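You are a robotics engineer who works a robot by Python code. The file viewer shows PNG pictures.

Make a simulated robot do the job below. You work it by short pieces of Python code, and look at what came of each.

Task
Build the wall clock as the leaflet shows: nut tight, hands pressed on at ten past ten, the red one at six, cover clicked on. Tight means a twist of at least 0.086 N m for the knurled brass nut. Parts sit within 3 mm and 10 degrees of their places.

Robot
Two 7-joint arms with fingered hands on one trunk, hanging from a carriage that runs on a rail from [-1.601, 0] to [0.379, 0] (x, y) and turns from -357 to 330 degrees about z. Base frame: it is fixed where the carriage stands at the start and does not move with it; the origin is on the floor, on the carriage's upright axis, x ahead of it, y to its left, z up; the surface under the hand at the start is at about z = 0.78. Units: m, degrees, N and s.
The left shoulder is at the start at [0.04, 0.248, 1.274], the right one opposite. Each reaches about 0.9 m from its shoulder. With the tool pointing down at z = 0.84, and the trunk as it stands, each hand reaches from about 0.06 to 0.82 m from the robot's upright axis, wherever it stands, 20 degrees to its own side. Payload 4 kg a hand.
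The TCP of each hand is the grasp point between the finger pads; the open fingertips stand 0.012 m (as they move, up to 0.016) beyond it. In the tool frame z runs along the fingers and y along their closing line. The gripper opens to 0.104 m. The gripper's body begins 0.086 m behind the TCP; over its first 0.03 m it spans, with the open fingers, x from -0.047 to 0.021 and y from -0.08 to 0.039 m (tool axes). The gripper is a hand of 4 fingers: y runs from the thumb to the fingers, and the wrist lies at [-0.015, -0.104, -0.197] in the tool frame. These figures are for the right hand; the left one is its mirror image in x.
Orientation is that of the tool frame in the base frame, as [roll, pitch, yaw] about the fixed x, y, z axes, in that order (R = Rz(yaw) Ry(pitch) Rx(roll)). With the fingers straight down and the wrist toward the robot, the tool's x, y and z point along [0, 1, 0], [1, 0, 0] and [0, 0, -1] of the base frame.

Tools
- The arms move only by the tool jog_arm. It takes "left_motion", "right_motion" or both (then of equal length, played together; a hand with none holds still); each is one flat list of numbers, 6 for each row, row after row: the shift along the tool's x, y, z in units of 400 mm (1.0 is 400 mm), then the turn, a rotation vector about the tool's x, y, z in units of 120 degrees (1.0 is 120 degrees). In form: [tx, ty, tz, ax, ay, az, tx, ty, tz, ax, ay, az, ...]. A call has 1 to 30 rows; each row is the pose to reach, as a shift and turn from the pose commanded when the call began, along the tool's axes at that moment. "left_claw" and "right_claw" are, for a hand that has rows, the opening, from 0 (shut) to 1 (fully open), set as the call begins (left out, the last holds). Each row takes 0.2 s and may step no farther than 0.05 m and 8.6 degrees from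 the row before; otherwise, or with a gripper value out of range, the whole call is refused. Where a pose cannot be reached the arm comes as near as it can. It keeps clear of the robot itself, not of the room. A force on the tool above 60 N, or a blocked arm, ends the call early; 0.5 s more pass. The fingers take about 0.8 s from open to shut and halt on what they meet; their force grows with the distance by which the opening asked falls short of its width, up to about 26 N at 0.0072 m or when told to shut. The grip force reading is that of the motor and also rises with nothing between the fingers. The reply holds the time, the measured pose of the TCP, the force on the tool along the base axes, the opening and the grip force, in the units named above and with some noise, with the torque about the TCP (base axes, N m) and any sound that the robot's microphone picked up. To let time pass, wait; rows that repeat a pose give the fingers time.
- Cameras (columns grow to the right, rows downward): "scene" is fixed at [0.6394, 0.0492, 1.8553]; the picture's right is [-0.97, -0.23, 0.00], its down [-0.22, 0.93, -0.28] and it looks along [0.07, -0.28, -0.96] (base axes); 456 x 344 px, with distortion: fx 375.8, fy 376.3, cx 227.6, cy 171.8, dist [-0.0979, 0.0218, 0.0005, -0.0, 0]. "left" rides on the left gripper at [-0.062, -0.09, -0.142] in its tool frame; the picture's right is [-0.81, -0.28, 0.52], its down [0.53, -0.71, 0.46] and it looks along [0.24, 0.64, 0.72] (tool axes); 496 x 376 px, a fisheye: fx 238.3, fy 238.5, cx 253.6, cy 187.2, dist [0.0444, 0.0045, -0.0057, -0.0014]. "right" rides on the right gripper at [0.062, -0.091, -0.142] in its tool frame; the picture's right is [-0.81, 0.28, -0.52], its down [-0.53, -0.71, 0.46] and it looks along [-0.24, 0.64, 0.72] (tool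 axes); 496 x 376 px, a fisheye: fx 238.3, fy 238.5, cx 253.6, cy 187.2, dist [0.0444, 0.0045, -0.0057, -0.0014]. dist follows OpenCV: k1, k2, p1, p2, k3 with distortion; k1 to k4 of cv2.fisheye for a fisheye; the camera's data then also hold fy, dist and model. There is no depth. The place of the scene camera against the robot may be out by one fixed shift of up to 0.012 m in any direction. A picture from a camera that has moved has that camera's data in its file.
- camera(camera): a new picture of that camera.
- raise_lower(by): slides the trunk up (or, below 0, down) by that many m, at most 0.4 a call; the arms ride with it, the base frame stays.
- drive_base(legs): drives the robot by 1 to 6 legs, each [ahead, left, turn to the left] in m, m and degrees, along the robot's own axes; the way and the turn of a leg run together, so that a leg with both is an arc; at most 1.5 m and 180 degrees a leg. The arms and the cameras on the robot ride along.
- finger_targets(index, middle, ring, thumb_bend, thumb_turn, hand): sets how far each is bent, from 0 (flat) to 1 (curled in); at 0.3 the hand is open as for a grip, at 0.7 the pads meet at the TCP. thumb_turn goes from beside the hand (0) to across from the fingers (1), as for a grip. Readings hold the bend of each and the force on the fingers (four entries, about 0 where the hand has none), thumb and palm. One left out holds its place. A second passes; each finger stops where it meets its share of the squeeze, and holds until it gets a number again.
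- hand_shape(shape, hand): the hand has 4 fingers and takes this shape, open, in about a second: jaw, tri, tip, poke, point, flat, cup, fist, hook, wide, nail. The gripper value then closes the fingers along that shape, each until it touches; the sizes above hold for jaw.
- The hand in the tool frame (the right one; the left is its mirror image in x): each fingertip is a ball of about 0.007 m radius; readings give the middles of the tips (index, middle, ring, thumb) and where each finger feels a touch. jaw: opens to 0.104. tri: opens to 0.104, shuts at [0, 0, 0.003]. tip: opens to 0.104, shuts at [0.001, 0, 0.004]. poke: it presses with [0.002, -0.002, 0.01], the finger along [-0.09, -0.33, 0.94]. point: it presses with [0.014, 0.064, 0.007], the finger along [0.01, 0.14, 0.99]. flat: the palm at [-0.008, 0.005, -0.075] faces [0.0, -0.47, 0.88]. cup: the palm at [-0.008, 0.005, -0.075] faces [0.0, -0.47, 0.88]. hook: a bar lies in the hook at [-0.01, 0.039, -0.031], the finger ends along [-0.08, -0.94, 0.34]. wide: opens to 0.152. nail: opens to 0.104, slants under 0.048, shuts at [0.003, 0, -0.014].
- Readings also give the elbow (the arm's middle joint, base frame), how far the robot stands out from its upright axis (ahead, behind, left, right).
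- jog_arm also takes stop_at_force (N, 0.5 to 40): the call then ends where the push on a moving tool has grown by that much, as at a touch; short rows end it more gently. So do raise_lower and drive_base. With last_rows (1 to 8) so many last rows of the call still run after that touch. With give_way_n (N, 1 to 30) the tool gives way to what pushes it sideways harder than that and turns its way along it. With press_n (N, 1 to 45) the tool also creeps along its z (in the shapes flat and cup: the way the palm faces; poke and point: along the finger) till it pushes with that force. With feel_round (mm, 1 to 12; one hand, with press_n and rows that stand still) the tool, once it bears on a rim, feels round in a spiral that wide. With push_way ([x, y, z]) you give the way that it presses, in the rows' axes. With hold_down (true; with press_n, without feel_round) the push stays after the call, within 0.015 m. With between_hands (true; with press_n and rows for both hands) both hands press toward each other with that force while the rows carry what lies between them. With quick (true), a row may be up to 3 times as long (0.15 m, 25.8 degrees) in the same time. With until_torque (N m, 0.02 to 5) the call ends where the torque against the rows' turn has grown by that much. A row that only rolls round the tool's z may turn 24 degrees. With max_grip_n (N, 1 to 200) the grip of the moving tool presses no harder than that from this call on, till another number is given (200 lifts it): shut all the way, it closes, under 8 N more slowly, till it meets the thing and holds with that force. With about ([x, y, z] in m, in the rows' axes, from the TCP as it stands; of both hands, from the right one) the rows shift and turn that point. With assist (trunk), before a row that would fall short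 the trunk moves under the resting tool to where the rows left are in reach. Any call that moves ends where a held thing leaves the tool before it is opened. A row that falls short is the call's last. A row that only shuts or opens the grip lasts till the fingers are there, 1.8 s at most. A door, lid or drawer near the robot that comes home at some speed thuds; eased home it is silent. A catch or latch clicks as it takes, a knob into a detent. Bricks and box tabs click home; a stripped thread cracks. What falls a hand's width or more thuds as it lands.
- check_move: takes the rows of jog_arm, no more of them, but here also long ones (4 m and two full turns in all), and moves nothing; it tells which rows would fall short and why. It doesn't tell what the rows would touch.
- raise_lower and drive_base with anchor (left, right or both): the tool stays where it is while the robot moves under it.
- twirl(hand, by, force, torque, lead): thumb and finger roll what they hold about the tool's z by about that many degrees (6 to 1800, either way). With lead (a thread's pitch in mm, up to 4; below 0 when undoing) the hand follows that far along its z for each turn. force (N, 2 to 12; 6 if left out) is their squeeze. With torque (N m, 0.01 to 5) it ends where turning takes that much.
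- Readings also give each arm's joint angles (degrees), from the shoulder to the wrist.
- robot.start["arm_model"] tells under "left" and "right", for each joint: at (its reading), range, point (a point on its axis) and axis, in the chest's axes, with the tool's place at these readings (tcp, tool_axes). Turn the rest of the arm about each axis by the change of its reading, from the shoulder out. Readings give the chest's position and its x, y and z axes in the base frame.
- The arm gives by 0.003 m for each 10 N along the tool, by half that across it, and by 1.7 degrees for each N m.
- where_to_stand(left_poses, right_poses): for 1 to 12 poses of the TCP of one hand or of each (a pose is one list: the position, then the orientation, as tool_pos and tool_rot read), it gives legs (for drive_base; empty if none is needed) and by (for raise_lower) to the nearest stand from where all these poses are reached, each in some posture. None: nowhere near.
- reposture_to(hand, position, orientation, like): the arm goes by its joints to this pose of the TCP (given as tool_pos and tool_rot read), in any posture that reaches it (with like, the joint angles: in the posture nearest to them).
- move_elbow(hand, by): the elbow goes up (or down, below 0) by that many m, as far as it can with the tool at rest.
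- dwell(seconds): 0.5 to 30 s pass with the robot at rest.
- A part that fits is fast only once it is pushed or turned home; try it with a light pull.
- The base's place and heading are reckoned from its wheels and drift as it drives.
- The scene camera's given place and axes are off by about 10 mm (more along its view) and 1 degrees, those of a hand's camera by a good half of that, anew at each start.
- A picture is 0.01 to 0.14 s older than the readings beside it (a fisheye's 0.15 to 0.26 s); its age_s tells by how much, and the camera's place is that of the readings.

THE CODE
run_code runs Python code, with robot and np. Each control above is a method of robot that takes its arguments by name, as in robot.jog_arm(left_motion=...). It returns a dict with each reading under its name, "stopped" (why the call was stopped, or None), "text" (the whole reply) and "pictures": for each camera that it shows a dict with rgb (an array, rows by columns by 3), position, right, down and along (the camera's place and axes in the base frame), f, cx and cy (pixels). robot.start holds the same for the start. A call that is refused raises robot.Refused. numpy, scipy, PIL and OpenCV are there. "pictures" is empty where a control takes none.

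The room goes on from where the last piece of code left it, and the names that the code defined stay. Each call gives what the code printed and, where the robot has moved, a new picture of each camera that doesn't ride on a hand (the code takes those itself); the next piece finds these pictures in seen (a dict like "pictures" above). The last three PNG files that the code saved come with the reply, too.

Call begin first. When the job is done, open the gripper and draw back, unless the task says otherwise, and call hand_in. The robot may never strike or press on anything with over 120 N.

Request:
begin()

```text
The code runs in /workdir/runs/start0.
t: 0.0
left_tool_pos: [0.5059, 0.0208, 1.0973]
left_tool_rot: [180.0, 0.0, 90.0]
left_contact_force: [-0.1, -0.8, 0.1]
left_ft_torque: [0.03, 0.01, 0.0]
left_grip_width: 0.1036
left_finger_force: 0.1
left_shape: jaw
left_bend: [0.3, 0.3, 0.3, 0.3, 0.97]
left_finger forces: [0.1, 0.1, 0.0, 0.0, 0.1, 0.1]
left_fingertips: [[-0.0062, 0.058, 0.0028], [0.0111, 0.0586, 0.0042], [0.0281, 0.0597, -0.0002], [-0.0004, -0.0595, 0.0015]]
left_joint angles: [35.5, -4.4, -32.7, 114.1, -5.0, -115.2, 30.5]
left_elbow: [0.2487, 0.2088, 1.0279]
right_tool_pos: [0.3544, -0.4567, 1.0371]
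right_tool_rot: [-180.0, 0.1, 90.0]
right_contact_force: [0.1, -0.2, -0.2]
right_ft_torque: [-0.04, -0.01, 0.02]
right_grip_width: 0.1035
right_finger_force: 0.0
right_shape: jaw
right_bend: [0.3, 0.3, 0.3, 0.3, 0.97]
right_finger forces: [0.0, 0.1, 0.0, 0.0, 0.0, 0.0]
right_fingertips: [[0.0064, 0.0575, 0.0024], [-0.0103, 0.0587, 0.004], [-0.0275, 0.0592, -0.0002], [0.0001, -0.06, 0.0024]]
right_joint angles: [8.7, 139.4, -46.9, 136.4, 30.8, -5.1, 90.5]
right_elbow: [0.0259, -0.4784, 1.5063]
trunk travel left (down, up): [-0.396, 0.367]
robot x, y, heading: [-0.0003, -0.0, 0.1]
stands out: [0.582, 0.094, 0.31, 0.555]
chest position: [0.0009, 0.0004, 1.273]
chest axes: [[1.0, 0.0, 0.0], [0.0, 1.0, 0.0], [0.0, 0.0, 1.0]]
at 0 s; pictures: scene
```

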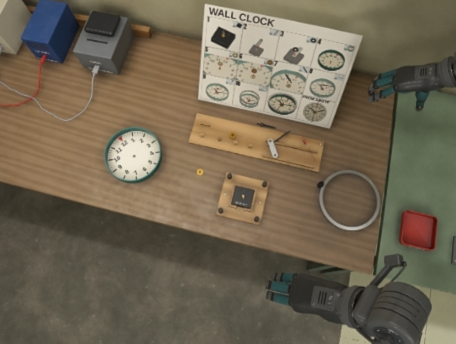

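```python
import numpy as np, cv2, json
from PIL import Image
print(robot.start.keys())
print(robot.start['arm_model'])
print(robot.start['text'])
def save(img,name,s=1):
    im=Image.fromarray(img)
    if s!=1: im=im.resize((int(im.width*s),int(im.height*s)),Image.BICUBIC)
    im.save(name)
for c in ['scene','left','right']:
    r=robot.camera(camera=c)
    p=r['pictures'][c]
    print({k:v for k,v in p.items() if k!='rgb'})
    save(p['rgb'],c+'.png',3 if c=='scene' else 2)
```

```text
dict_keys(['stopped', 'text', 't', 'left_tool_pos', 'left_tool_rot', 'left_contact_force', 'left_ft_torque', 'left_grip_width', 'left_finger_force', 'left_shape', 'left_bend', 'left_finger forces', 'left_fingertips', 'left_joint angles', 'left_elbow', 'right_tool_pos', 'right_tool_rot', 'right_contact_force', 'right_ft_torque', 'right_grip_width', 'right_finger_force', 'right_shape', 'right_bend', 'right_finger forces', 'right_fingertips', 'right_joint angles', 'right_elbow', 'trunk travel left (down, up)', 'robot x, y, heading', 'stands out', 'chest position', 'chest axes', 'pictures', 'arm_model'])
{'left': {'at': [35.48, -4.44, -32.66, 114.11, -5.03, -115.17, 30.51], 'range': [[-66.0, 170.0], [-23.0, 147.0], [-147.0, 147.0], [2.0, 144.0], [-164.0, 164.0], [-115.0, 115.0], [-172.0, 172.0]], 'point': [[0.04, 0.1765, 0.0], [0.04, 0.2483, 0.0], [0.0963, 0.2407, -0.079], [0.2481, 0.2066, -0.2473], [0.314, 0.146, -0.1726], [0.4017, 0.0362, 0.0207], [0.4348, 0.0362, -0.0232]], 'axis': [[0.0, -1.0, 0.0], [0.8143, 0.0, 0.5804], [-0.5787, 0.0774, 0.8119], [-0.4772, -0.8394, -0.2602], [-0.3672, 0.4595, -0.8087], [-0.4054, -0.8616, -0.3055], [-0.6016, -0.0002, 0.7988]], 'slides': [False, False, False, False, False, False, False], 'tcp': [0.5061, 0.0212, -0.1766], 'tool_axes': [[-0.0002, 1.0, 0.0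], [1.0, 0.0002, -0.0003], [-0.0003, 0.0, -1.0]]}, 'right': {'at': [8.69, 139.38, -46.88, 136.36, 30.84, -5.09, 90.55], 'range': [[-66.0, 170.0], [-23.0, 147.0], [-147.0, 147.0], [2.0, 144.0], [-164.0, 164.0], [-115.0, 115.0], [-172.0, 172.0]], 'point': [[0.04, -0.1765, 0.0], [0.04, -0.2483, 0.0], [0.0288, -0.3116, 0.0731], [0.0258, -0.4765, 0.2322], [0.1073, -0.4927, 0.1505], [0.2505, -0.4715, -0.0398], [0.2836, -0.4715, -0.0837]], 'axis': [[0.0, -1.0, 0.0], [-0.9885, 0.0, -0.151], [-0.1147, -0.651, 0.7504], [0.6544, 0.5188, 0.5501], [0.5988, 0.0888, -0.796], [0.7986, 0.0095, 0.6018], [0.6018, 0.0002, -0.7986]], 'slides': [False, False, False, False, False, False, False], 'tcp': [0.3549, -0.4564, -0.2371], 'tool_axes': [[-0.0001, 1.0, 0.0001], [1.0, 0.0001, 0.0], [0.0, 0.0001, -1.0]]}}
t: 0.0
left_tool_pos: [0.5059, 0.0208, 1.0973]
left_tool_rot: [180.0, 0.0, 90.0]
left_contact_force: [-0.1, -0.8, 0.1]
left_ft_torque: [0.03, 0.01, 0.0]
left_grip_width: 0.1036
left_finger_force: 0.1
left_shape: jaw
left_bend: [0.3, 0.3, 0.3, 0.3, 0.97]
left_finger forces: [0.1, 0.1, 0.0, 0.0, 0.1, 0.1]
left_fingertips: [[-0.0062, 0.058, 0.0028], [0.0111, 0.0586, 0.0042], [0.0281, 0.0597, -0.0002], [-0.0004, -0.0595, 0.0015]]
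left_joint angles: [35.5, -4.4, -32.7, 114.1, -5.0, -115.2, 30.5]
left_elbow: [0.2487, 0.2088, 1.0279]
right_tool_pos: [0.3544, -0.4567, 1.0371]
right_tool_rot: [-180.0, 0.1, 90.0]
right_contact_force: [0.1, -0.2, -0.2]
right_ft_torque: [-0.04, -0.01, 0.02]
right_grip_width: 0.1035
right_finger_force: 0.0
right_shape: jaw
right_bend: [0.3, 0.3, 0.3, 0.3, 0.97]
right_finger forces: [0.0, 0.1, 0.0, 0.0, 0.0, 0.0]
right_fingertips: [[0.0064, 0.0575, 0.0024], [-0.0103, 0.0587, 0.004], [-0.0275, 0.0592, -0.0002], [0.0001, -0.06, 0.0024]]
right_joint angles: [8.7, 139.4, -46.9, 136.4, 30.8, -5.1, 90.5]
right_elbow: [0.0259, -0.4784, 1.5063]
trunk travel left (down, up): [-0.396, 0.367]
robot x, y, heading: [-0.0003, -0.0, 0.1]
stands out: [0.582, 0.094, 0.31, 0.555]
chest position: [0.0009, 0.0004, 1.273]
chest axes: [[1.0, 0.0, 0.0], [0.0, 1.0, 0.0], [0.0, 0.0, 1.0]]
{'position': array([0.6394, 0.0492, 1.8553]), 'right': array([-0.9731, -0.2305,  0.    ]), 'down': array([-0.2211,  0.9334, -0.2827]), 'along': array([ 0.0652, -0.2751, -0.9592]), 'f': 375.8, 'cx': 227.6, 'cy': 171.8, 'fy': 376.3, 'dist': array([-0.0979,  0.0218,  0.0005, -0.    ,  0.    ]), 'model': 'radial', 'age_s': 0.094}
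{'position': array([ 0.4149, -0.0408,  1.2397]), 'right': array([-0.2752, -0.8107, -0.5168]), 'down': array([-0.7135,  0.5325, -0.4554]), 'along': array([ 0.6444,  0.2433, -0.725 ]), 'f': 238.3, 'cx': 253.6, 'cy': 187.2, 'fy': 238.5, 'dist': array([ 0.0444,  0.0045, -0.0057, -0.0014]), 'model': 'fisheye', 'age_s': 0.226}
{'position': array([ 0.2616, -0.3923,  1.1784]), 'right': array([ 0.2766, -0.81  ,  0.517 ]), 'down': array([-0.7124, -0.5339, -0.4554]), 'along': array([ 0.6449, -0.2424, -0.7248]), 'f': 238.3, 'cx': 253.6, 'cy': 187.2, 'fy': 238.5, 'dist': array([ 0.0444,  0.0045, -0.0057, -0.0014]), 'model': 'fisheye', 'age_s': 0.218}
at 0 s; pictures: scene.png, left.png, right.png
```

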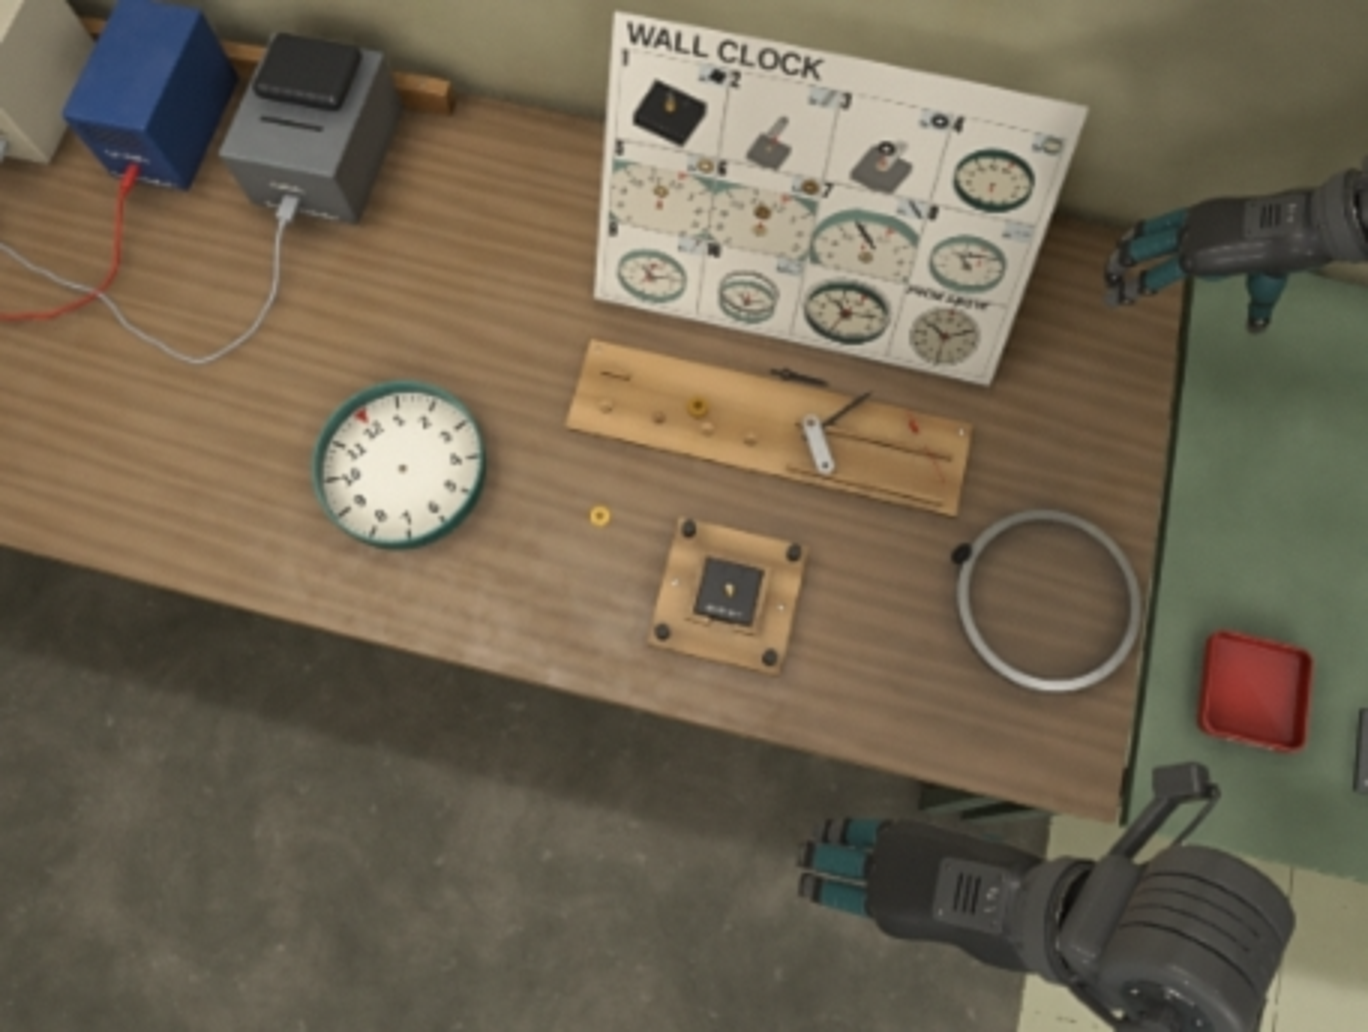

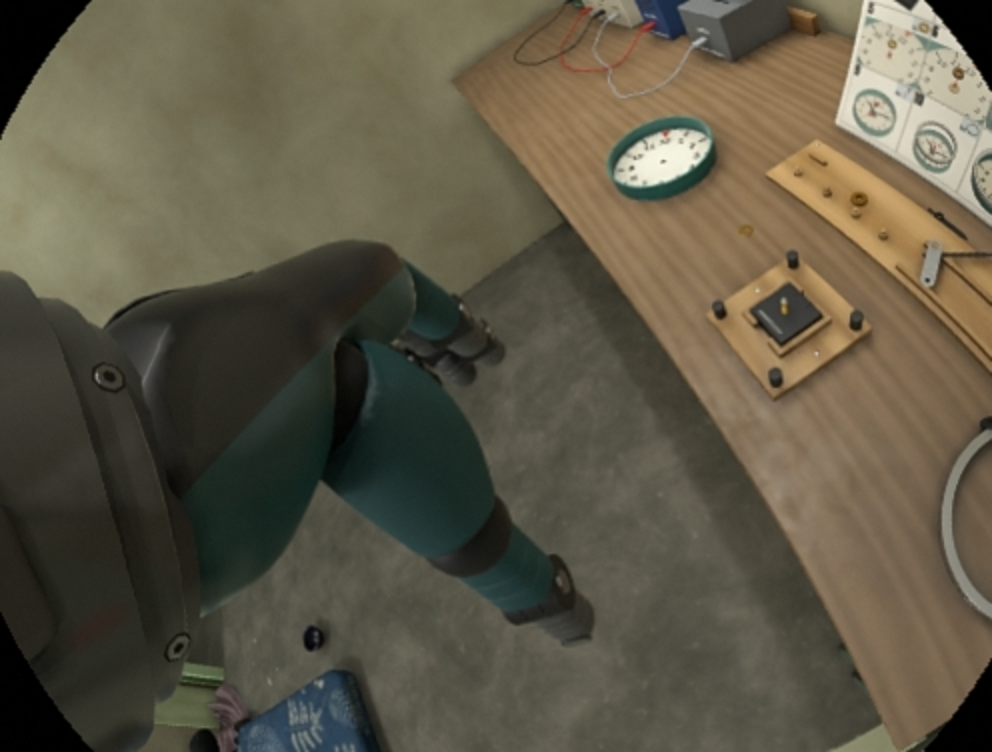

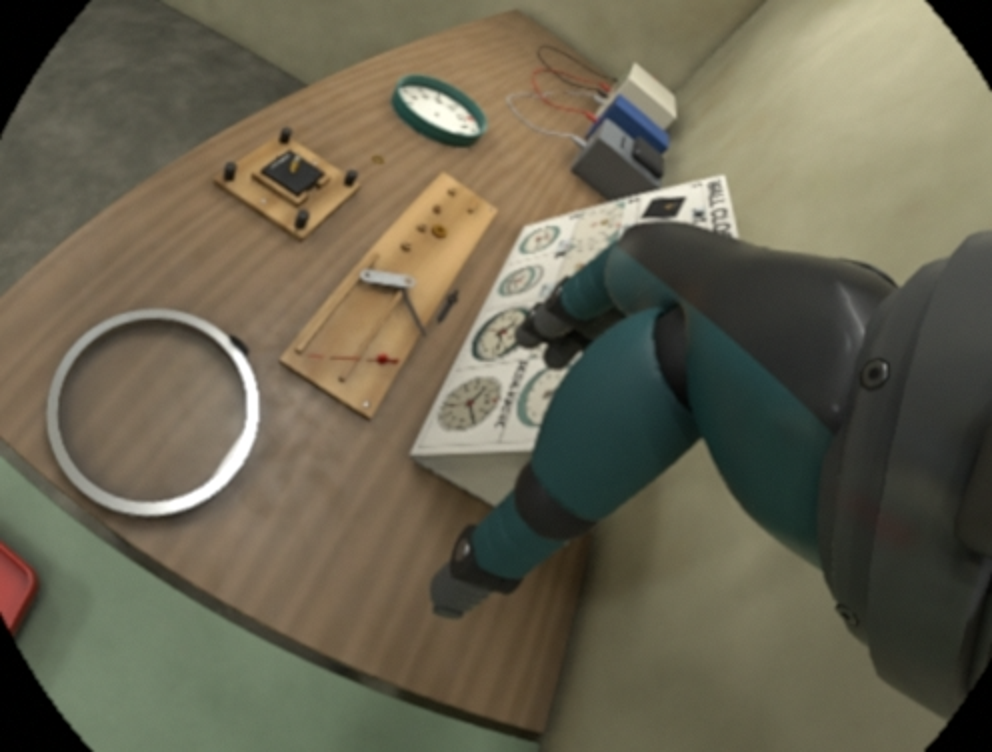

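```python
from scipy.spatial.transform import Rotation as Rot, Slerp
np.set_printoptions(precision=4,suppress=True,linewidth=160)
def Kmat(p): return np.array([[p['f'],0,p['cx']],[0,p['fy'],p['cy']],[0,0,1.]])
def Rc(p):
    M=np.stack([p['right'],p['down'],p['along']],1)
    u,s,vt=np.linalg.svd(M); return u@vt
def rays(p,uv):
    uv=np.array(uv,float).reshape(-1,1,2)
    if p['model']=='fisheye':
        x=(uv[:,0,0]-p['cx'])/p['f']; y=(uv[:,0,1]-p['cy'])/p['fy']
        td=np.hypot(x,y); th=td.copy(); k=p['dist']
        for i in range(15):
            fv=th*(1+k[0]*th**2+k[1]*th**4+k[2]*th**6+k[3]*th**8)-td
            df=1+3*k[0]*th**2+5*k[1]*th**4+7*k[2]*th**6+9*k[3]*th**8
            th-=fv/df
        s=np.sin(th)/np.maximum(td,1e-9)
        d=np.stack([x*s,y*s,np.cos(th)],1)
    else:
        n=cv2.undistortPoints(uv,Kmat(p),np.array(p['dist']))[:,0]
        d=np.c_[n,np.ones(len(n))]; d/=np.linalg.norm(d,axis=1)[:,None]
    return d@Rc(p).T
def hit(p,uv,z):
    d=rays(p,uv); o=np.array(p['position'])
    r=o+d*((z-o[2])/d[:,2])[:,None]
    return r[0] if len(r)==1 else r
def proj(p,X):
    X=np.array(X,float).reshape(-1,3)
    c=(X-p['position'])@Rc(p)
    if p['model']=='fisheye':
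        r=np.hypot(c[:,0],c[:,1]); th=np.arctan2(r,c[:,2]); k=p['dist']
        td=th*(1+k[0]*th**2+k[1]*th**4+k[2]*th**6+k[3]*th**8)
        s=td/np.maximum(r,1e-12)
        return np.stack([p['cx']+p['f']*c[:,0]*s,p['cy']+p['fy']*c[:,1]*s],1)
    x=c[:,0]/c[:,2]; y=c[:,1]/c[:,2]; k1,k2,p1,p2,k3=p['dist']; r2=x*x+y*y
    q=1+k1*r2+k2*r2*r2+k3*r2**3
    return np.stack([p['cx']+p['f']*(x*q+2*p1*x*y+p2*(r2+2*x*x)),p['cy']+p['fy']*(y*q+p1*(r2+2*y*y)+2*p2*x*y)],1)
def cam(c):
    r=robot.camera(camera=c); p=r['pictures'][c]; return p
def tri(obs):
    A=np.zeros((3,3)); b=np.zeros(3)
    for p,uv in obs:
        d=rays(p,uv)[0]; M=np.eye(3)-np.outer(d,d); A+=M; b+=M@p['position']
    X=np.linalg.solve(A,b)
    return X,[np.round(proj(p,X)[0]-uv,1) for p,uv in obs]
S0=cam('scene'); L0=cam('left'); R0=cam('right')
pts={'dial':(402,468),'washer':(599,516),'shaft':(729,591),'nut':(698,405),'hanger':(818,444),'hour':(798,377),'min':(848,409),'sec':(914,426),'cover':(1048,600),'rubber':(961,553),'leafBL':(595,298),'leafBR':(990,384),'tabL':(0,548),'tabR':(1118,820),'tabRR':(1190,260),'brdA':(592,341),'brdB':(972,425),'brdC':(957,515),'brdD':(567,428)}
for k,v in pts.items(): print(k,hit(S0,(np.array(v)+.5)/3-.5,0.78))
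def u(v,s): return (np.array(v,float)+.5)/s-.5
print(tri([(S0,u((402,468),3)),(L0,u((663,161),2)),(R0,u((440,113),2))]))
print(tri([(S0,u((599,516),3)),(L0,u((745,231),2)),(R0,u((377,159),2))]))
print(tri([(S0,u((698,405),3)),(L0,u((859,199),2)),(R0,u((438,231),2))]))
print(tri([(S0,u((990,384),3)),(R0,u((412,456),2))]))
print(tri([(S0,u((615,12),3)),(R0,u((724,176),2))]))
print(tri([(S0,u((595,298),3)),(R0,u((523,226),2)),(L0,u((836,121),2))]))
```

```text
dial [ 1.0022 -0.2431  0.78  ]
washer [ 0.7947 -0.2401  0.78  ]
shaft [ 0.6521 -0.1956  0.78  ]
nut [ 0.7257 -0.3783  0.78  ]
hanger [ 0.5975 -0.3651  0.78  ]
hour [ 0.6321 -0.4326  0.78  ]
min [ 0.5749 -0.4097  0.78  ]
sec [ 0.5054 -0.4072  0.78  ]
cover [ 0.3443 -0.2585  0.78  ]
rubber [ 0.4365 -0.2858  0.78  ]
leafBL [ 0.8596 -0.472   0.78  ]
leafBR [ 0.4358 -0.472   0.78  ]
tabL [ 1.3849 -0.0656  0.78  ]
tabR [ 0.247  -0.0643  0.78  ]
tabRR [ 0.2406 -0.6715  0.78  ]
brdA [ 0.8499 -0.4229  0.78  ]
brdB [ 0.4472 -0.4224  0.78  ]
brdC [ 0.4468 -0.3236  0.78  ]
brdD [ 0.85   -0.3231  0.78  ]
(array([ 0.9972, -0.2411,  0.7975]), [array([-0. , -0.9]), array([-0.4, -0.6]), array([-1.2,  0.3])])
(array([ 0.7929, -0.2379,  0.7964]), [array([-0. , -0.7]), array([-0.3,  0.1]), array([-0.6,  0. ])])
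(array([ 0.7244, -0.3661,  0.8096]), [array([-0.4,  0. ]), array([0.7, 0.7]), array([ 0.3, -0.5])])
(array([ 0.444 , -0.4565,  0.8182]), [array([-0.1, -1. ]), array([-1.7, -0. ])])
(array([ 0.8595, -0.6122,  1.0489]), [array([-0.5,  1.6]), array([1.6, 0.3])])
(array([ 0.8546, -0.459 ,  0.805 ]), [array([-0.1,  0.2]), array([ 1. , -0.6]), array([0.4, 1. ])])
at 0 s; pictures: none, as the robot has not moved
```

```python
import time
from scipy.optimize import least_squares
ST={}
def upd(r):
    global ST
    for k,v in r.items():
        if k not in('pictures',): ST[k]=v
    return r
upd(robot.start)
def eul(r): return Rot.from_euler('xyz',r,degrees=True).as_matrix()
def toeul(R): return Rot.from_matrix(R).as_euler('xyz',degrees=True)
def Rz(a): return Rot.from_euler('z',a,degrees=True).as_matrix()
def Rx(a): return Rot.from_euler('x',a,degrees=True).as_matrix()
def Ry(a): return Rot.from_euler('y',a,degrees=True).as_matrix()
def down(az): # tool z down; tool y (thumb->fingers) along azimuth az
    return Rz(az)@np.array([[0,1,0],[1,0,0],[0,0,-1.]])
AM=robot.start['arm_model']
def fk(h,q,full=False):
    m=AM[h]; R=np.eye(3); t=np.zeros(3); P=[];A=[]
    for i in range(7):
        a=np.array(m['axis'][i]); a=a/np.linalg.norm(a); p=np.array(m['point'][i])
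        P.append(R@p+t); A.append(R@a)
        Ri=Rot.from_rotvec(a*np.radians(q[i]-m['at'][i])).as_matrix()
        t=R@(p-Ri@p)+t; R=R@Ri
    T=np.array(m['tool_axes']).T
    pos=R@np.array(m['tcp'])+t
    if full: return pos,R@T,np.array(P),np.array(A)
    return pos,R@T
def ik(h,pos,R,q0,iters=60):
    rg=np.array(AM[h]['range']); q=np.array(q0,float); mid=rg.mean(1); half=(rg[:,1]-rg[:,0])/2
    for it in range(iters):
        p,Rr,P,A=fk(h,q,True)
        e=np.r_[pos-p,0.3*Rot.from_matrix(R@Rr.T).as_rotvec()]
        J=np.vstack([np.cross(A,p-P).T,0.3*A.T])
        Ji=J.T@np.linalg.inv(J@J.T+1e-4*np.eye(6))
        g=-((q-mid)/half)**5*0.15
        dq=Ji@e+(np.eye(7)-Ji@J)@g*(it<iters-8)
        n=np.abs(dq).max()
        if n>0.4: dq*=0.4/n
        q=np.clip(q+np.degrees(dq),rg[:,0],rg[:,1])
    p,Rr,P,A=fk(h,q,True)
    err=np.linalg.norm(np.r_[pos-p,0.3*Rot.from_matrix(R@Rr.T).as_rotvec()])
    return q,err,np.minimum(q-rg[:,0],rg[:,1]-q).min(),P[3]
def ikw(h,pos,R,stand,q0=None):
    x,hd,z=stand; C=Rz(hd); o=np.array([x,0,z])
    if q0 is None: q0=[20,40,-30,90,0,-40,0]
    q,e,m,el=ik(h,C.T@(np.array(pos)-o),C.T@R,q0)
    return q,e,m,C@el+o
print(fk('left',robot.start['left_joint angles']))
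for stand in [(0.25,-30,1.273),(0.25,-30,1.4),(0.379,-45,1.4)]:
  for h in ['left','right']:
    print(stand,h)
    for az in range(-180,180,30):
        q,e,m,el=ikw(h,[0.652,-0.196,0.83],down(az),stand)
        if e<0.003: print('  ',az,np.round(q),round(m),el)
```

```text
(array([ 0.506 ,  0.0213, -0.1768]), array([[ 0.0003,  1.    , -0.0007],
       [ 1.    , -0.0003,  0.0012],
       [ 0.0012, -0.0007, -1.    ]]))
(0.25, -30, 1.273) left
   -180 [  58.   19.  -81.   70.   99.  -86. -103.] 29 [0.6819 0.1238 1.1101]
   -150 [ 49.  27. -70.  83.  90. -73. -76.] 42 [0.6717 0.1831 1.0808]
   -120 [ 38.  32. -61.  96.  73. -61. -45.] 48 [0.6468 0.2317 1.0534]
   -90 [ 24.  31. -52. 106.  44. -59.  -9.] 38 [0.6005 0.2547 1.0163]
   -60 [ 12.  23. -45. 111.  13. -68.  21.] 33 [0.5379 0.2431 0.9777]
   -30 [  6.  11. -42. 110. -14. -80.  44.] 34 [0.4763 0.2017 0.9543]
   0 [  4.  -2. -40. 103. -34. -93.  64.] 21 [0.432  0.1438 0.952 ]
   30 [   7.  -13.  -36.   91.  -45. -105.   86.] 10 [0.4155 0.0836 0.9668]
   150 [  65.   10.  -92.   62.  101.  -96. -128.] 19 [0.6769 0.069  1.1371]
(0.25, -30, 1.273) right
   -90 [  14.  -17.  -43.   81.  -41. -109.   94.] 6 [ 0.2991 -0.183   0.9827]
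   -60 [ 10.  -7. -47.  94. -33. -96.  71.] 16 [ 0.2573 -0.2212  0.9621]
   -30 [ 11.   5. -49. 103. -16. -82.  50.] 28 [ 0.231  -0.2807  0.9581]
   0 [ 17.  15. -51. 105.   8. -70.  25.] 38 [ 0.2254 -0.3442  0.9729]
   30 [ 27.  22. -55. 101.  37. -61.  -5.] 43 [ 0.2448 -0.3982  1.0038]
   60 [ 39.  24. -64.  91.  68. -61. -40.] 47 [ 0.2871 -0.4285  1.0433]
   90 [ 50.  18. -72.  77.  88. -72. -73.] 41 [ 0.3397 -0.4228  1.076 ]
   120 [  59.    9.  -81.   62.   97.  -85. -101.] 30 [ 0.3929 -0.3924  1.1074]
   150 [  64.   -1.  -90.   50.   99.  -97. -128.] 18 [ 0.4327 -0.3473  1.1334]
(0.25, -30, 1.4) left
   -180 [  49.    6.  -78.   43.   90.  -82. -120.] 29 [0.6263 0.0739 1.1898]
   -150 [ 41.  17. -70.  60.  87. -67. -93.] 40 [0.6307 0.1446 1.1668]
   -120 [ 32.  25. -65.  75.  75. -50. -61.] 48 [0.6157 0.2024 1.1484]
   -90 [ 20.  25. -55.  86.  43. -43. -20.] 48 [0.5708 0.2349 1.1201]
   -60 [  8.  18. -46.  91.   8. -49.  19.] 41 [0.5071 0.2323 1.0915]
   -30 [  5.  10. -45.  90. -18. -61.  52.] 33 [0.468  0.2032 1.0796]
   0 [  6.   1. -45.  83. -31. -78.  79.] 24 [0.4504 0.1542 1.0794]
   30 [ 11.  -8. -42.  71. -35. -93. 103.] 15 [0.4479 0.0949 1.0924]
   60 [  20.  -16.  -36.   55.  -30. -103.  128.] 7 [0.4644 0.0389 1.1194]
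   90 [  30.  -22.  -23.   37.  -23. -106.  153.] 1 [ 0.4912 -0.0069  1.1578]
   150 [  53.   -7.  -85.   25.   85.  -92. -148.] 16 [0.5932 0.0057 1.2094]
(0.25, -30, 1.4) right
   -120 [  31.  -23.  -48.   35.  -14. -101.  139.] 0 [ 0.3794 -0.1935  1.1622]
   -90 [ 19. -14. -51.  58. -28. -95. 112.] 9 [ 0.3158 -0.2088  1.1147]
   -60 [ 13.  -4. -53.  73. -29. -81.  87.] 19 [ 0.2628 -0.2378  1.0906]
   -30 [ 11.   5. -53.  83. -20. -64.  59.] 28 [ 0.2267 -0.2758  1.0835]
   0 [ 13.  12. -52.  86.   2. -50.  25.] 35 [ 0.2166 -0.3162  1.0894]
   30 [ 22.  17. -57.  81.  37. -44. -15.] 40 [ 0.2418 -0.3625  1.1113]
   60 [ 34.  16. -67.  70.  70. -49. -56.] 39 [ 0.2923 -0.3855  1.1427]
   90 [ 43.   8. -71.  53.  85. -65. -91.] 31 [ 0.3492 -0.3629  1.1671]
   120 [  50.   -7.  -76.   27.   88.  -81. -123.] 16 [ 0.4106 -0.2979  1.2008]
(0.379, -45, 1.4) left
   -180 [ 36.  29. -76.  84.  84. -68. -92.] 47 [0.8022 0.112  1.1615]
   -150 [ 26.  35. -69.  93.  73. -53. -66.] 51 [0.7926 0.1706 1.1517]
   -120 [ 12.  37. -59. 102.  48. -43. -30.] 42 [0.7587 0.2202 1.1355]
   -90 [ -3.  32. -49. 107.  13. -44.   8.] 37 [0.6927 0.2502 1.111 ]
   -60 [-11.  22. -45. 108. -17. -54.  42.] 36 [0.6273 0.2482 1.0933]
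   -30 [-14.  12. -45. 104. -36. -70.  68.] 35 [0.5752 0.2177 1.0819]
   0 [-13.  -0. -42.  96. -46. -85.  89.] 23 [0.5311 0.1676 1.0789]
   30 [ -9. -11. -36.  86. -49. -99. 110.] 12 [0.5081 0.1098 1.085 ]
   60 [  -3.  -19.  -27.   77.  -45. -109.  132.] 4 [0.5062 0.0576 1.0962]
   120 [  51.   13.  -98.   71.   86.  -89. -134.] 26 [0.7895 0.0003 1.1953]
   150 [  45.   21.  -87.   75.   87.  -80. -114.] 35 [0.8008 0.0511 1.1777]
(0.379, -45, 1.4) right
   -120 [   3.  -19.  -48.   66.  -40. -104.  124.] 4 [ 0.3491 -0.1405  1.1027]
   -90 [ -2. -10. -53.  79. -45. -92. 100.] 13 [ 0.2936 -0.1495  1.0847]
   -60 [ -4.   0. -56.  90. -39. -76.  76.] 23 [ 0.244  -0.182   1.0751]
   -30 [ -3.  10. -56.  97. -24. -61.  49.] 33 [ 0.2112 -0.225   1.0755]
   0 [  2.  17. -56.  98.   2. -50.  15.] 40 [ 0.2049 -0.2741  1.0829]
   30 [ 15.  21. -63.  94.  36. -47. -22.] 44 [ 0.232  -0.3344  1.1014]
   60 [ 28.  20. -72.  85.  65. -54. -57.] 43 [ 0.2835 -0.3729  1.1262]
   90 [ 38.  13. -79.  73.  80. -67. -87.] 36 [ 0.3443 -0.3766  1.1477]
   120 [  45.    3.  -87.   60.   86.  -80. -112.] 26 [ 0.4043 -0.3573  1.1701]
   150 [  49.   -7.  -95.   50.   84.  -91. -135.] 16 [ 0.4486 -0.3234  1.1881]
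at 0 s; pictures: none, as the robot has not moved
```

```python
def pose(h): return np.array(ST[h+'_tool_pos']),eul(ST[h+'_tool_rot'])
def brief(r,h=None):
    hs=[h] if h else ['left','right']
    print('t',r.get('t'),'stopped:',r.get('stopped'))
    for k in hs:
        print(' ',k,'pos',r[k+'_tool_pos'],'rot',r[k+'_tool_rot'],'F',r[k+'_contact_force'],'T',r[k+'_ft_torque'],'w',r[k+'_grip_width'],'gf',r[k+'_finger_force'],'q',r[k+'_joint angles'])
    extra(r)
KNOWN=set(robot.start.keys())
def extra(r):
    for l in r['text'].split('\n'):
        k=l.split(':')[0]
        if k not in KNOWN and l.strip(): print('   >>',l)
r=upd(robot.raise_lower(by=0.1)); brief(r)
st=(0,0,ST['chest position'][2])
q,e,m,el=ikw('right',[0.33,-0.27,1.16],down(20),st); print(q,e,m,el)
r=upd(robot.reposture_to(hand='right',position=[0.33,-0.27,1.16],orientation=list(toeul(down(20))),like=list(q))); brief(r); print(r['text'])
```

```text
t 1.8 stopped: None
  left pos [0.5049, 0.0213, 1.1965] rot [180.0, 0.0, 90.0] F [0.6, -0.3, 0.5] T [0.01, -0.01, 0.02] w 0.1036 gf 0.0 q [35.7, -4.7, -32.5, 114.0, -5.2, -115.4, 30.3]
  right pos [0.355, -0.4569, 1.1363] rot [-180.0, 0.1, 90.0] F [0.5, 0.8, -0.4] T [0.01, -0.01, -0.04] w 0.1035 gf 0.1 q [8.6, 140.0, -46.8, 136.4, 29.8, -4.6, 92.0]
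[-29.2751  55.8897  31.601  144.      60.1887 -81.3168  22.2856] 0.0978869586519396 0.0 [-0.0195 -0.526   1.2114]
Traceback (most recent call last):
  File "code4", line 17, in <module>
    r=upd(robot.reposture_to(hand='right',position=[0.33,-0.27,1.16],orientation=list(toeul(down(20))),like=list(q))); brief(r); print(r['text'])
          ~~~~~~~~~~~~~~~~~~^^^^^^^^^^^^^^^^^^^^^^^^^^^^^^^^^^^^^^^^^^^^^^^^^^^^^^^^^^^^^^^^^^^^^^^^^^^^^^^^^^^^^^^^
Refused: it found no way there; nothing moved
at 2 s; pictures: scene
```

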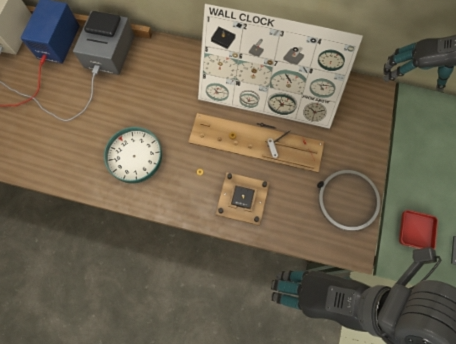

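```python
for P in [(0.42,-0.25,1.08),(0.45,-0.2,1.1),(0.45,-0.25,1.12),(0.4,-0.2,1.05),(0.4,-0.25,1.0)]:
  for az in [0,30]:
    q,e,m,el=ikw('right',P,down(az),st); print(P,az,np.round(q),round(e,4),round(m),el)
def rows_to(h,P,R,step=0.03,astep=6,P0=None,R0=None,nmin=1):
    if P0 is None: P0,R0=pose(h)
    d=R0.T@(np.array(P)-P0); rv=Rot.from_matrix(R0.T@R).as_rotvec(degrees=True)
    n=int(max(nmin,np.ceil(np.linalg.norm(d)/step),np.ceil(np.linalg.norm(rv)/astep)))
    return [np.r_[d*(i+1)/n/0.4,rv*(i+1)/n/120] for i in range(n)]
def flat(rows): return [float(x) for r in rows for x in r]
print(robot.check_move(right_motion=flat(rows_to('right',(0.45,-0.25,1.10),down(0))))['text'])
```

```text
(0.42, -0.25, 1.08) 0 [  5.  58. -19. 140.  31. -82.  50.] 0.0 4 [ 0.0846 -0.5187  1.1949]
(0.42, -0.25, 1.08) 30 [  3.  71. -16. 135.  56. -60.  19.] 0.0 9 [ 0.0758 -0.5514  1.257 ]
(0.45, -0.2, 1.1) 0 [ 23.  49. -33. 135.  29. -91.  52.] 0.0 9 [ 0.1516 -0.483   1.1746]
(0.45, -0.2, 1.1) 30 [ 23.  59. -30. 131.  52. -71.  23.] 0.0 13 [ 0.1351 -0.518   1.2148]
(0.45, -0.25, 1.12) 0 [ 21.  61. -27. 136.  39. -85.  52.] 0.0 8 [ 0.1268 -0.5255  1.2234]
(0.45, -0.25, 1.12) 30 [ 17.  68. -21. 131.  62. -66.  17.] 0.0 13 [ 0.1069 -0.5449  1.2538]
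(0.4, -0.2, 1.05) 0 [  2.  44. -25. 141.  16. -89.  47.] 0.0 3 [ 0.0753 -0.4644  1.1297]
(0.4, -0.2, 1.05) 30 [  5.  61. -24. 137.  43. -65.  24.] 0.0 7 [ 0.0824 -0.5252  1.2046]
(0.4, -0.25, 1.0) 0 [-12.  48. -15. 136.  17. -74.  43.] 0.0 8 [ 0.0237 -0.4842  1.1469]
(0.4, -0.25, 1.0) 30 [ -7.  68. -19. 132.  44. -51.  20.] 0.0 12 [ 0.0524 -0.5451  1.2372]
every row is in reach
right fingertips at the last pose, as now bent (base frame): [[0.508, -0.243, 1.098], [0.509, -0.26, 1.097], [0.509, -0.277, 1.101], [0.391, -0.249, 1.099]]
at 2 s; pictures: scene
```

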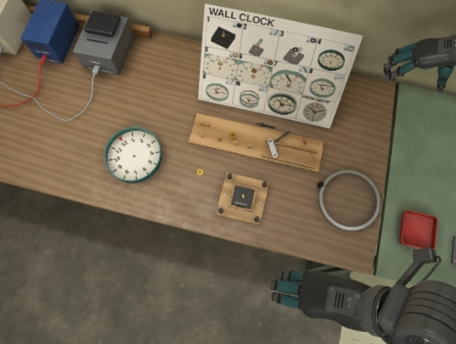

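```python
def go(h,P,R=None,step=0.03,astep=6,claw=None,check=True,quiet=False,fix=0,**kw):
    P=np.array(P,float)
    if R is None: R=pose(h)[1]
    while True:
        rows=rows_to(h,P,R,step,astep)
        last=len(rows)<=30
        rows=rows[:30]
        if check:
            t=robot.check_move(**{h+'_motion':flat(rows)})['text']
            if not t.startswith('every row'):
                print('CHECK:',t); raise RuntimeError('reach')
        a={h+'_motion':flat(rows)}
        if claw is not None: a[h+'_claw']=float(claw)
        r=upd(robot.jog_arm(**a,**kw))
        if last or r['stopped']: break
    for i in range(fix):
        if r['stopped']: break
        r=upd(robot.jog_arm(**{h+'_motion':flat(rows_to(h,P,R,step,astep))}))
    if not quiet or r['stopped']: brief(r,h)
    return r
go('right',(0.44,-0.2,1.12),down(25))
print(ST['right_elbow'],ST['chest position'])
r=upd(robot.drive_base(legs=[[0.35,0,0],[0,0,-40]])); print(r['text'])
```

```text
t 4.2 stopped: None
  right pos [0.4399, -0.1987, 1.1209] rot [179.9, 0.1, 115.0] F [-0.4, -0.3, 0.0] T [0.01, 0.0, -0.03] w 0.1035 gf 0.1 q [-35.1, 133.7, 17.5, 135.1, 48.2, -27.1, 79.6]
   >> right joints allow a turn about the tool's z of: [100.0, -20.0]
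[0.1959, -0.4769, 1.5462] [-0.0, 0.0001, 1.3743]
t: 8.4
left_tool_pos: [0.752, -0.3101, 1.1968]
left_tool_rot: [180.0, -0.1, 49.9]
left_contact_force: [0.6, 0.8, -0.9]
left_ft_torque: [0.0, -0.02, -0.02]
left_grip_width: 0.1036
left_finger_force: 0.0
left_shape: jaw
left_bend: [0.3, 0.3, 0.3, 0.3, 0.97]
left_finger forces: [0.1, 0.0, 0.0, 0.1, 0.0, 0.0]
left_fingertips: [[-0.0062, 0.058, 0.0028], [0.0111, 0.0586, 0.0042], [0.0281, 0.0597, -0.0002], [-0.0004, -0.0595, 0.0015]]
left_joint angles: [35.4, -4.6, -32.6, 114.0, -5.2, -115.1, 30.4]
left_elbow: [0.6714, -0.0004, 1.1279]
right_tool_pos: [0.559, -0.4346, 1.1194]
right_tool_rot: [179.8, 0.0, 74.8]
right_contact_force: [0.0, -0.3, 0.4]
right_ft_torque: [0.04, -0.02, -0.02]
right_grip_width: 0.1035
right_finger_force: 0.0
right_shape: jaw
right_bend: [0.3, 0.3, 0.3, 0.3, 0.97]
right_finger forces: [0.0, 0.0, 0.0, 0.0, 0.0, 0.0]
right_fingertips: [[0.0064, 0.0575, 0.0024], [-0.0103, 0.0587, 0.004], [-0.0275, 0.0592, -0.0002], [0.0001, -0.06, 0.0024]]
right_joint angles: [-35.2, 133.4, 17.4, 135.2, 47.8, -27.1, 79.7]
right_elbow: [0.1907, -0.491, 1.5455]
trunk travel left (down, up): [-0.496, 0.267]
robot x, y, heading: [0.3534, 0.0013, -40.1]
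stands out: [0.583, 0.094, 0.31, 0.558]
chest position: [0.3511, -0.0005, 1.3761]
chest axes: [[0.7643, -0.6448, 0.0], [0.6448, 0.7643, 0.0001], [-0.0001, 0.0, 1.0]]
at 8 s; pictures: scene
```

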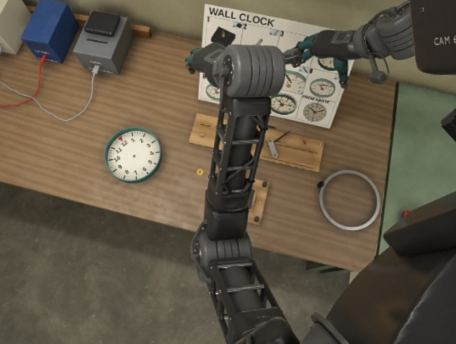

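```python
def stand():
    return (ST['chest position'][0],ST['robot x, y, heading'][2],ST['chest position'][2])
acc=[]
for i in range(5):
    r=upd(robot.camera(camera='left')); p=r['pictures']['left']; P,R=pose('left')
    print(P,ST['left_tool_rot'],p['position'],R.T@(p['position']-P),(R.T@Rc(p)).ravel(), ST['chest position'])
print(r.keys())
for P in [(0.35,-0.45,1.05),(0.3,-0.5,1.05),(0.4,-0.45,1.05),(0.35,-0.5,1.0)]:
  for az in [-60,-30,0]:
    q,e,m,el=ikw('right',P,down(az),stand(),ST['right_joint angles']); print(P,az,np.round(q),round(e,4),round(m),el)
```

```text
[ 0.752  -0.3101  1.1968] [180.0, -0.1, 49.9] [ 0.6433 -0.2998  1.3395] [-0.0619 -0.0898 -0.1428] [-0.8105  0.5324  0.2442 -0.2747 -0.7137  0.6443  0.5173  0.4551  0.7247] [0.3511, -0.0005, 1.3761]
[ 0.752  -0.3101  1.1968] [180.0, -0.1, 49.9] [ 0.6433 -0.2998  1.3395] [-0.0619 -0.0898 -0.1428] [-0.8105  0.5324  0.2442 -0.2747 -0.7137  0.6443  0.5173  0.4551  0.7247] [0.3511, -0.0005, 1.3761]
[ 0.752  -0.3101  1.1968] [180.0, -0.1, 49.9] [ 0.6433 -0.2998  1.3395] [-0.0619 -0.0898 -0.1428] [-0.8105  0.5324  0.2442 -0.2747 -0.7137  0.6443  0.5173  0.4551  0.7247] [0.3511, -0.0005, 1.3761]
[ 0.752  -0.3101  1.1968] [180.0, -0.1, 49.9] [ 0.6433 -0.2998  1.3395] [-0.0619 -0.0898 -0.1428] [-0.8105  0.5324  0.2442 -0.2747 -0.7137  0.6443  0.5173  0.4551  0.7247] [0.3511, -0.0005, 1.3761]
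[ 0.752  -0.3101  1.1968] [180.0, -0.1, 49.9] [ 0.6433 -0.2998  1.3395] [-0.0619 -0.0898 -0.1428] [-0.8105  0.5324  0.2442 -0.2747 -0.7137  0.6443  0.5173  0.4551  0.7247] [0.3511, -0.0005, 1.3761]
dict_keys(['stopped', 'text', 'taken', 'pictures'])
(0.35, -0.45, 1.05) -60 [ 15. 113. -59. 144.  13. -57. 109.] 0.1343 0 [ 0.0134 -0.4445  1.4781]
(0.35, -0.45, 1.05) -30 [ 20. 119. -66. 144.   8. -27.  86.] 0.0713 0 [ 0.0042 -0.4225  1.503 ]
(0.35, -0.45, 1.05) 0 [  6. 123. -53. 142.  19.  -0.  58.] 0.0 2 [ 0.0392 -0.436   1.532 ]
(0.3, -0.5, 1.05) -60 [ 28. 120. -75. 144.  11. -42. 104.] 0.0621 0 [-0.0131 -0.4035  1.5017]
(0.3, -0.5, 1.05) -30 [ 27. 124. -75. 142.   8. -13.  82.] 0.0 2 [-0.0112 -0.3924  1.52  ]
(0.3, -0.5, 1.05) 0 [  9. 126. -61. 133.  16.  13.  57.] 0.0 11 [ 0.034  -0.4205  1.5463]
(0.4, -0.45, 1.05) -60 [ -3.  98. -33. 144.  21. -69. 102.] 0.0804 0 [ 0.0344 -0.4809  1.4036]
(0.4, -0.45, 1.05) -30 [  6. 110. -45. 144.  19. -36.  82.] 0.0448 0 [ 0.0292 -0.4623  1.4672]
(0.4, -0.45, 1.05) 0 [ -7. 119. -34. 140.  31.  -6.  53.] 0.0 4 [ 0.0674 -0.466   1.5164]
(0.35, -0.5, 1.0) -60 [  2. 104. -50. 143.   9. -53. 109.] 0.0 1 [ 0.0295 -0.4722  1.4346]
(0.35, -0.5, 1.0) -30 [ 11. 110. -60. 137.   3. -24.  89.] 0.0 7 [ 0.0185 -0.4556  1.4617]
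(0.35, -0.5, 1.0) 0 [ -5. 114. -46. 129.  15.   3.  59.] 0.0 15 [ 0.0499 -0.4692  1.4873]
at 8 s; pictures: none, as the robot has not moved
```

```python
CT={}
for h in ['left','right']:
    p=cam(h); P,R=pose(h); CT[h]=(R.T@(p['position']-P),R.T@Rc(p))
print(CT)
go('right',(0.3,-0.5,1.06),down(0))
def viewpose(h,target,R,dist,px):
    c,M=CT[h]
    p=dict(f=238.3,fy=238.5,cx=253.6,cy=187.2,dist=np.array([0.0444,0.0045,-0.0057,-0.0014]),model='fisheye',right=M[:,0],down=M[:,1],along=M[:,2])
    d=R@rays(p,px)[0]
    return np.array(target)-d*dist-R@c,d
for az in [-60,-75,-90]:
  for tilt in [0,10,20]:
    R=down(az)@Rx(-tilt)
    P,d=viewpose('left',(0.65,-0.535,0.92),R,0.3,(350,130))
    q,e,m,el=ikw('left',P,R,stand(),ST['left_joint angles']); print(az,tilt,P,d,R[:,2],np.round(q),round(e,4),round(m))
```

```text
{'left': (array([-0.0619, -0.0898, -0.1428]), array([[-0.8105,  0.5324,  0.2442],
       [-0.2747, -0.7137,  0.6443],
       [ 0.5173,  0.4551,  0.7247]])), 'right': (array([ 0.0635, -0.0925, -0.1417]), array([[-0.8088, -0.5348, -0.2447],
       [ 0.2764, -0.7129,  0.6445],
       [-0.5191,  0.4536,  0.7244]]))}
t 10.8 stopped: None
  right pos [0.2989, -0.5009, 1.0622] rot [179.8, 0.2, 90.0] F [0.5, -0.3, -0.2] T [0.0, 0.02, 0.0] w 0.1037 gf 0.1 q [6.2, 129.9, -58.6, 133.8, 25.6, 15.2, 49.5]
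   >> right joints allow a turn about the tool's z of: [30.0, -220.0]
-60 0 [ 0.7099 -0.3848  1.0001] [ 0.1287 -0.6566 -0.7431] [ 0.  0. -1.] [ 34.   9. -55.  95.  11. -78.  38.] 0.0 32
-60 10 [ 0.7037 -0.3741  0.9815] [ 0.1884 -0.7601 -0.6219] [ 0.0868 -0.1504 -0.9848] [ 24.  11. -53. 101.  -2. -68.  39.] 0.0 34
-60 20 [ 0.6992 -0.3663  0.9611] [ 0.2367 -0.8437 -0.4818] [ 0.171  -0.2962 -0.9397] [ 15.  13. -53. 103. -16. -56.  44.] 0.0 36
-75 0 [ 0.7467 -0.4054  1.0001] [-0.0456 -0.6676 -0.7431] [ 0.  0. -1.] [ 40.  10. -53.  87.  26. -68.  18.] 0.0 33
-75 10 [ 0.7435 -0.3935  0.9815] [-0.0147 -0.7829 -0.6219] [ 0.0449 -0.1677 -0.9848] [ 29.  13. -49.  94.  18. -58.  17.] 0.0 36
-75 20 [ 0.7412 -0.3848  0.9611] [ 0.0103 -0.8762 -0.4818] [ 0.0885 -0.3304 -0.9397] [ 21.  16. -47.  96.  10. -43.  19.] 0.0 39
-90 0 [ 0.7769 -0.4349  1.0001] [-0.2168 -0.633  -0.7431] [ 0.  0. -1.] [ 47.   8. -52.  72.  43. -62.  -5.] 0.0 31
-90 10 [ 0.7769 -0.4225  0.9815] [-0.2168 -0.7525 -0.6219] [ 0.     -0.1736 -0.9848] [ 37.  12. -48.  80.  41. -52.  -9.] 0.0 35
-90 20 [ 0.7769 -0.4135  0.9611] [-0.2168 -0.849  -0.4818] [ 0.     -0.342  -0.9397] [ 31.  16. -47.  82.  44. -37. -14.] 0.0 39
at 11 s; pictures: scene
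```

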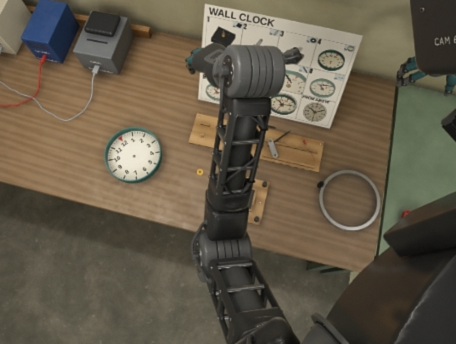

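```python
def rectify(p,O,U,V,w,h,res):
    # plane patch centred at O, U to the right, V downward
    a=(np.arange(int(w/res))+.5)*res-w/2; b=(np.arange(int(h/res))+.5)*res-h/2
    A,B=np.meshgrid(a,b); X=np.array(O)+A[...,None]*np.array(U)+B[...,None]*np.array(V)
    uv=proj(p,X.reshape(-1,3)).reshape(A.shape+(2,)).astype(np.float32)
    return cv2.remap(p['rgb'],uv[...,0],uv[...,1],cv2.INTER_CUBIC)
R=down(-75)@Rx(-20)
P,d=viewpose('left',(0.65,-0.535,0.92),R,0.27,(350,150))
go('left',P,R)
p=cam('left'); LF1=p
save(p['rgb'],'a.png',2)
LU=np.array([-1,0,0.]); LV=np.array([0,0.53,-0.848])
save(rectify(p,(0.65,-0.535,0.92),LU,LV,0.48,0.34,0.00035),'b.png')
```

```text
t 13.0 stopped: None
  left pos [0.7311, -0.422, 0.9663] rot [160.1, -0.1, 15.0] F [-0.2, 0.0, -0.5] T [0.02, -0.01, 0.0] w 0.1036 gf 0.0 q [29.5, 14.1, -55.5, 90.1, 8.7, -43.2, 27.8]
   >> left joints allow a turn about the tool's z of: [180.0, -50.0]
at 13 s; pictures: scene, a.png, b.png
```

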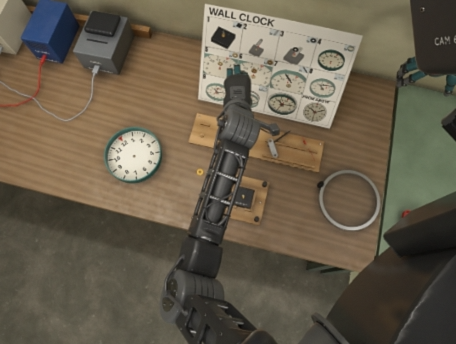

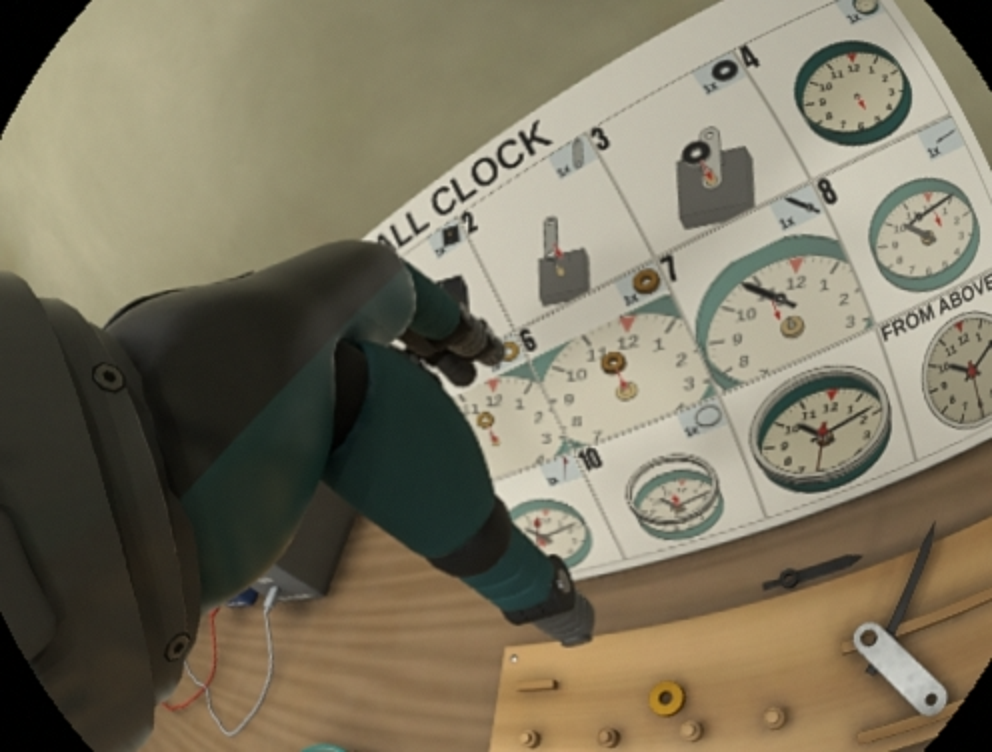

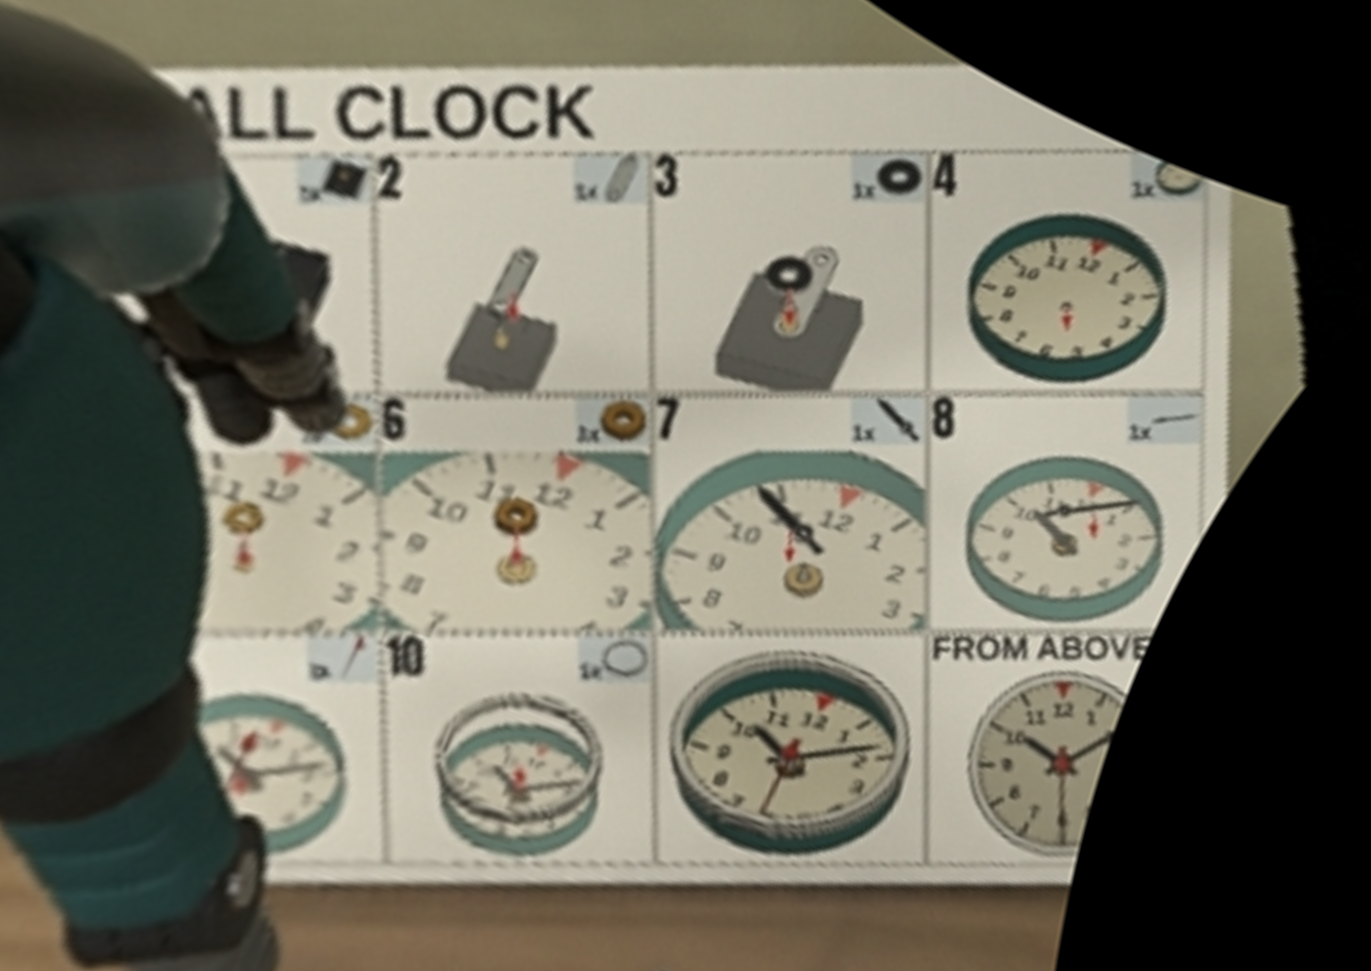

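```python
go('left',P+[0.14,-0.01,0.02],R)
p=cam('left'); LF2=p
save(p['rgb'],'a.png',2)
save(rectify(p,(0.70,-0.535,0.92),LU,LV,0.34,0.30,0.0003),'b.png')
go('left',P+[-0.1,-0.0,-0.01],R)
p=cam('left'); LF3=p
save(rectify(p,(0.55,-0.535,0.92),LU,LV,0.3,0.30,0.0003),'c.png')
```

```text
t 14.5 stopped: None
  left pos [0.8733, -0.4305, 0.982] rot [159.8, 0.0, 14.9] F [-0.2, 0.3, -0.7] T [-0.05, -0.02, 0.04] w 0.1036 gf 0.0 q [44.4, 19.2, -57.2, 72.8, 35.2, -31.9, 12.5]
   >> left joints allow a turn about the tool's z of: [20.0, -110.0]
t 16.7 stopped: None
  left pos [0.632, -0.422, 0.9534] rot [160.3, -0.1, 15.3] F [-1.1, 0.9, 0.6] T [-0.01, 0.02, 0.01] w 0.1036 gf 0.0 q [21.7, 7.4, -59.0, 94.1, -6.2, -48.6, 34.6]
   >> left joints allow a turn about the tool's z of: [210.0, -30.0]
at 17 s; pictures: scene, a.png, b.png, c.png
```

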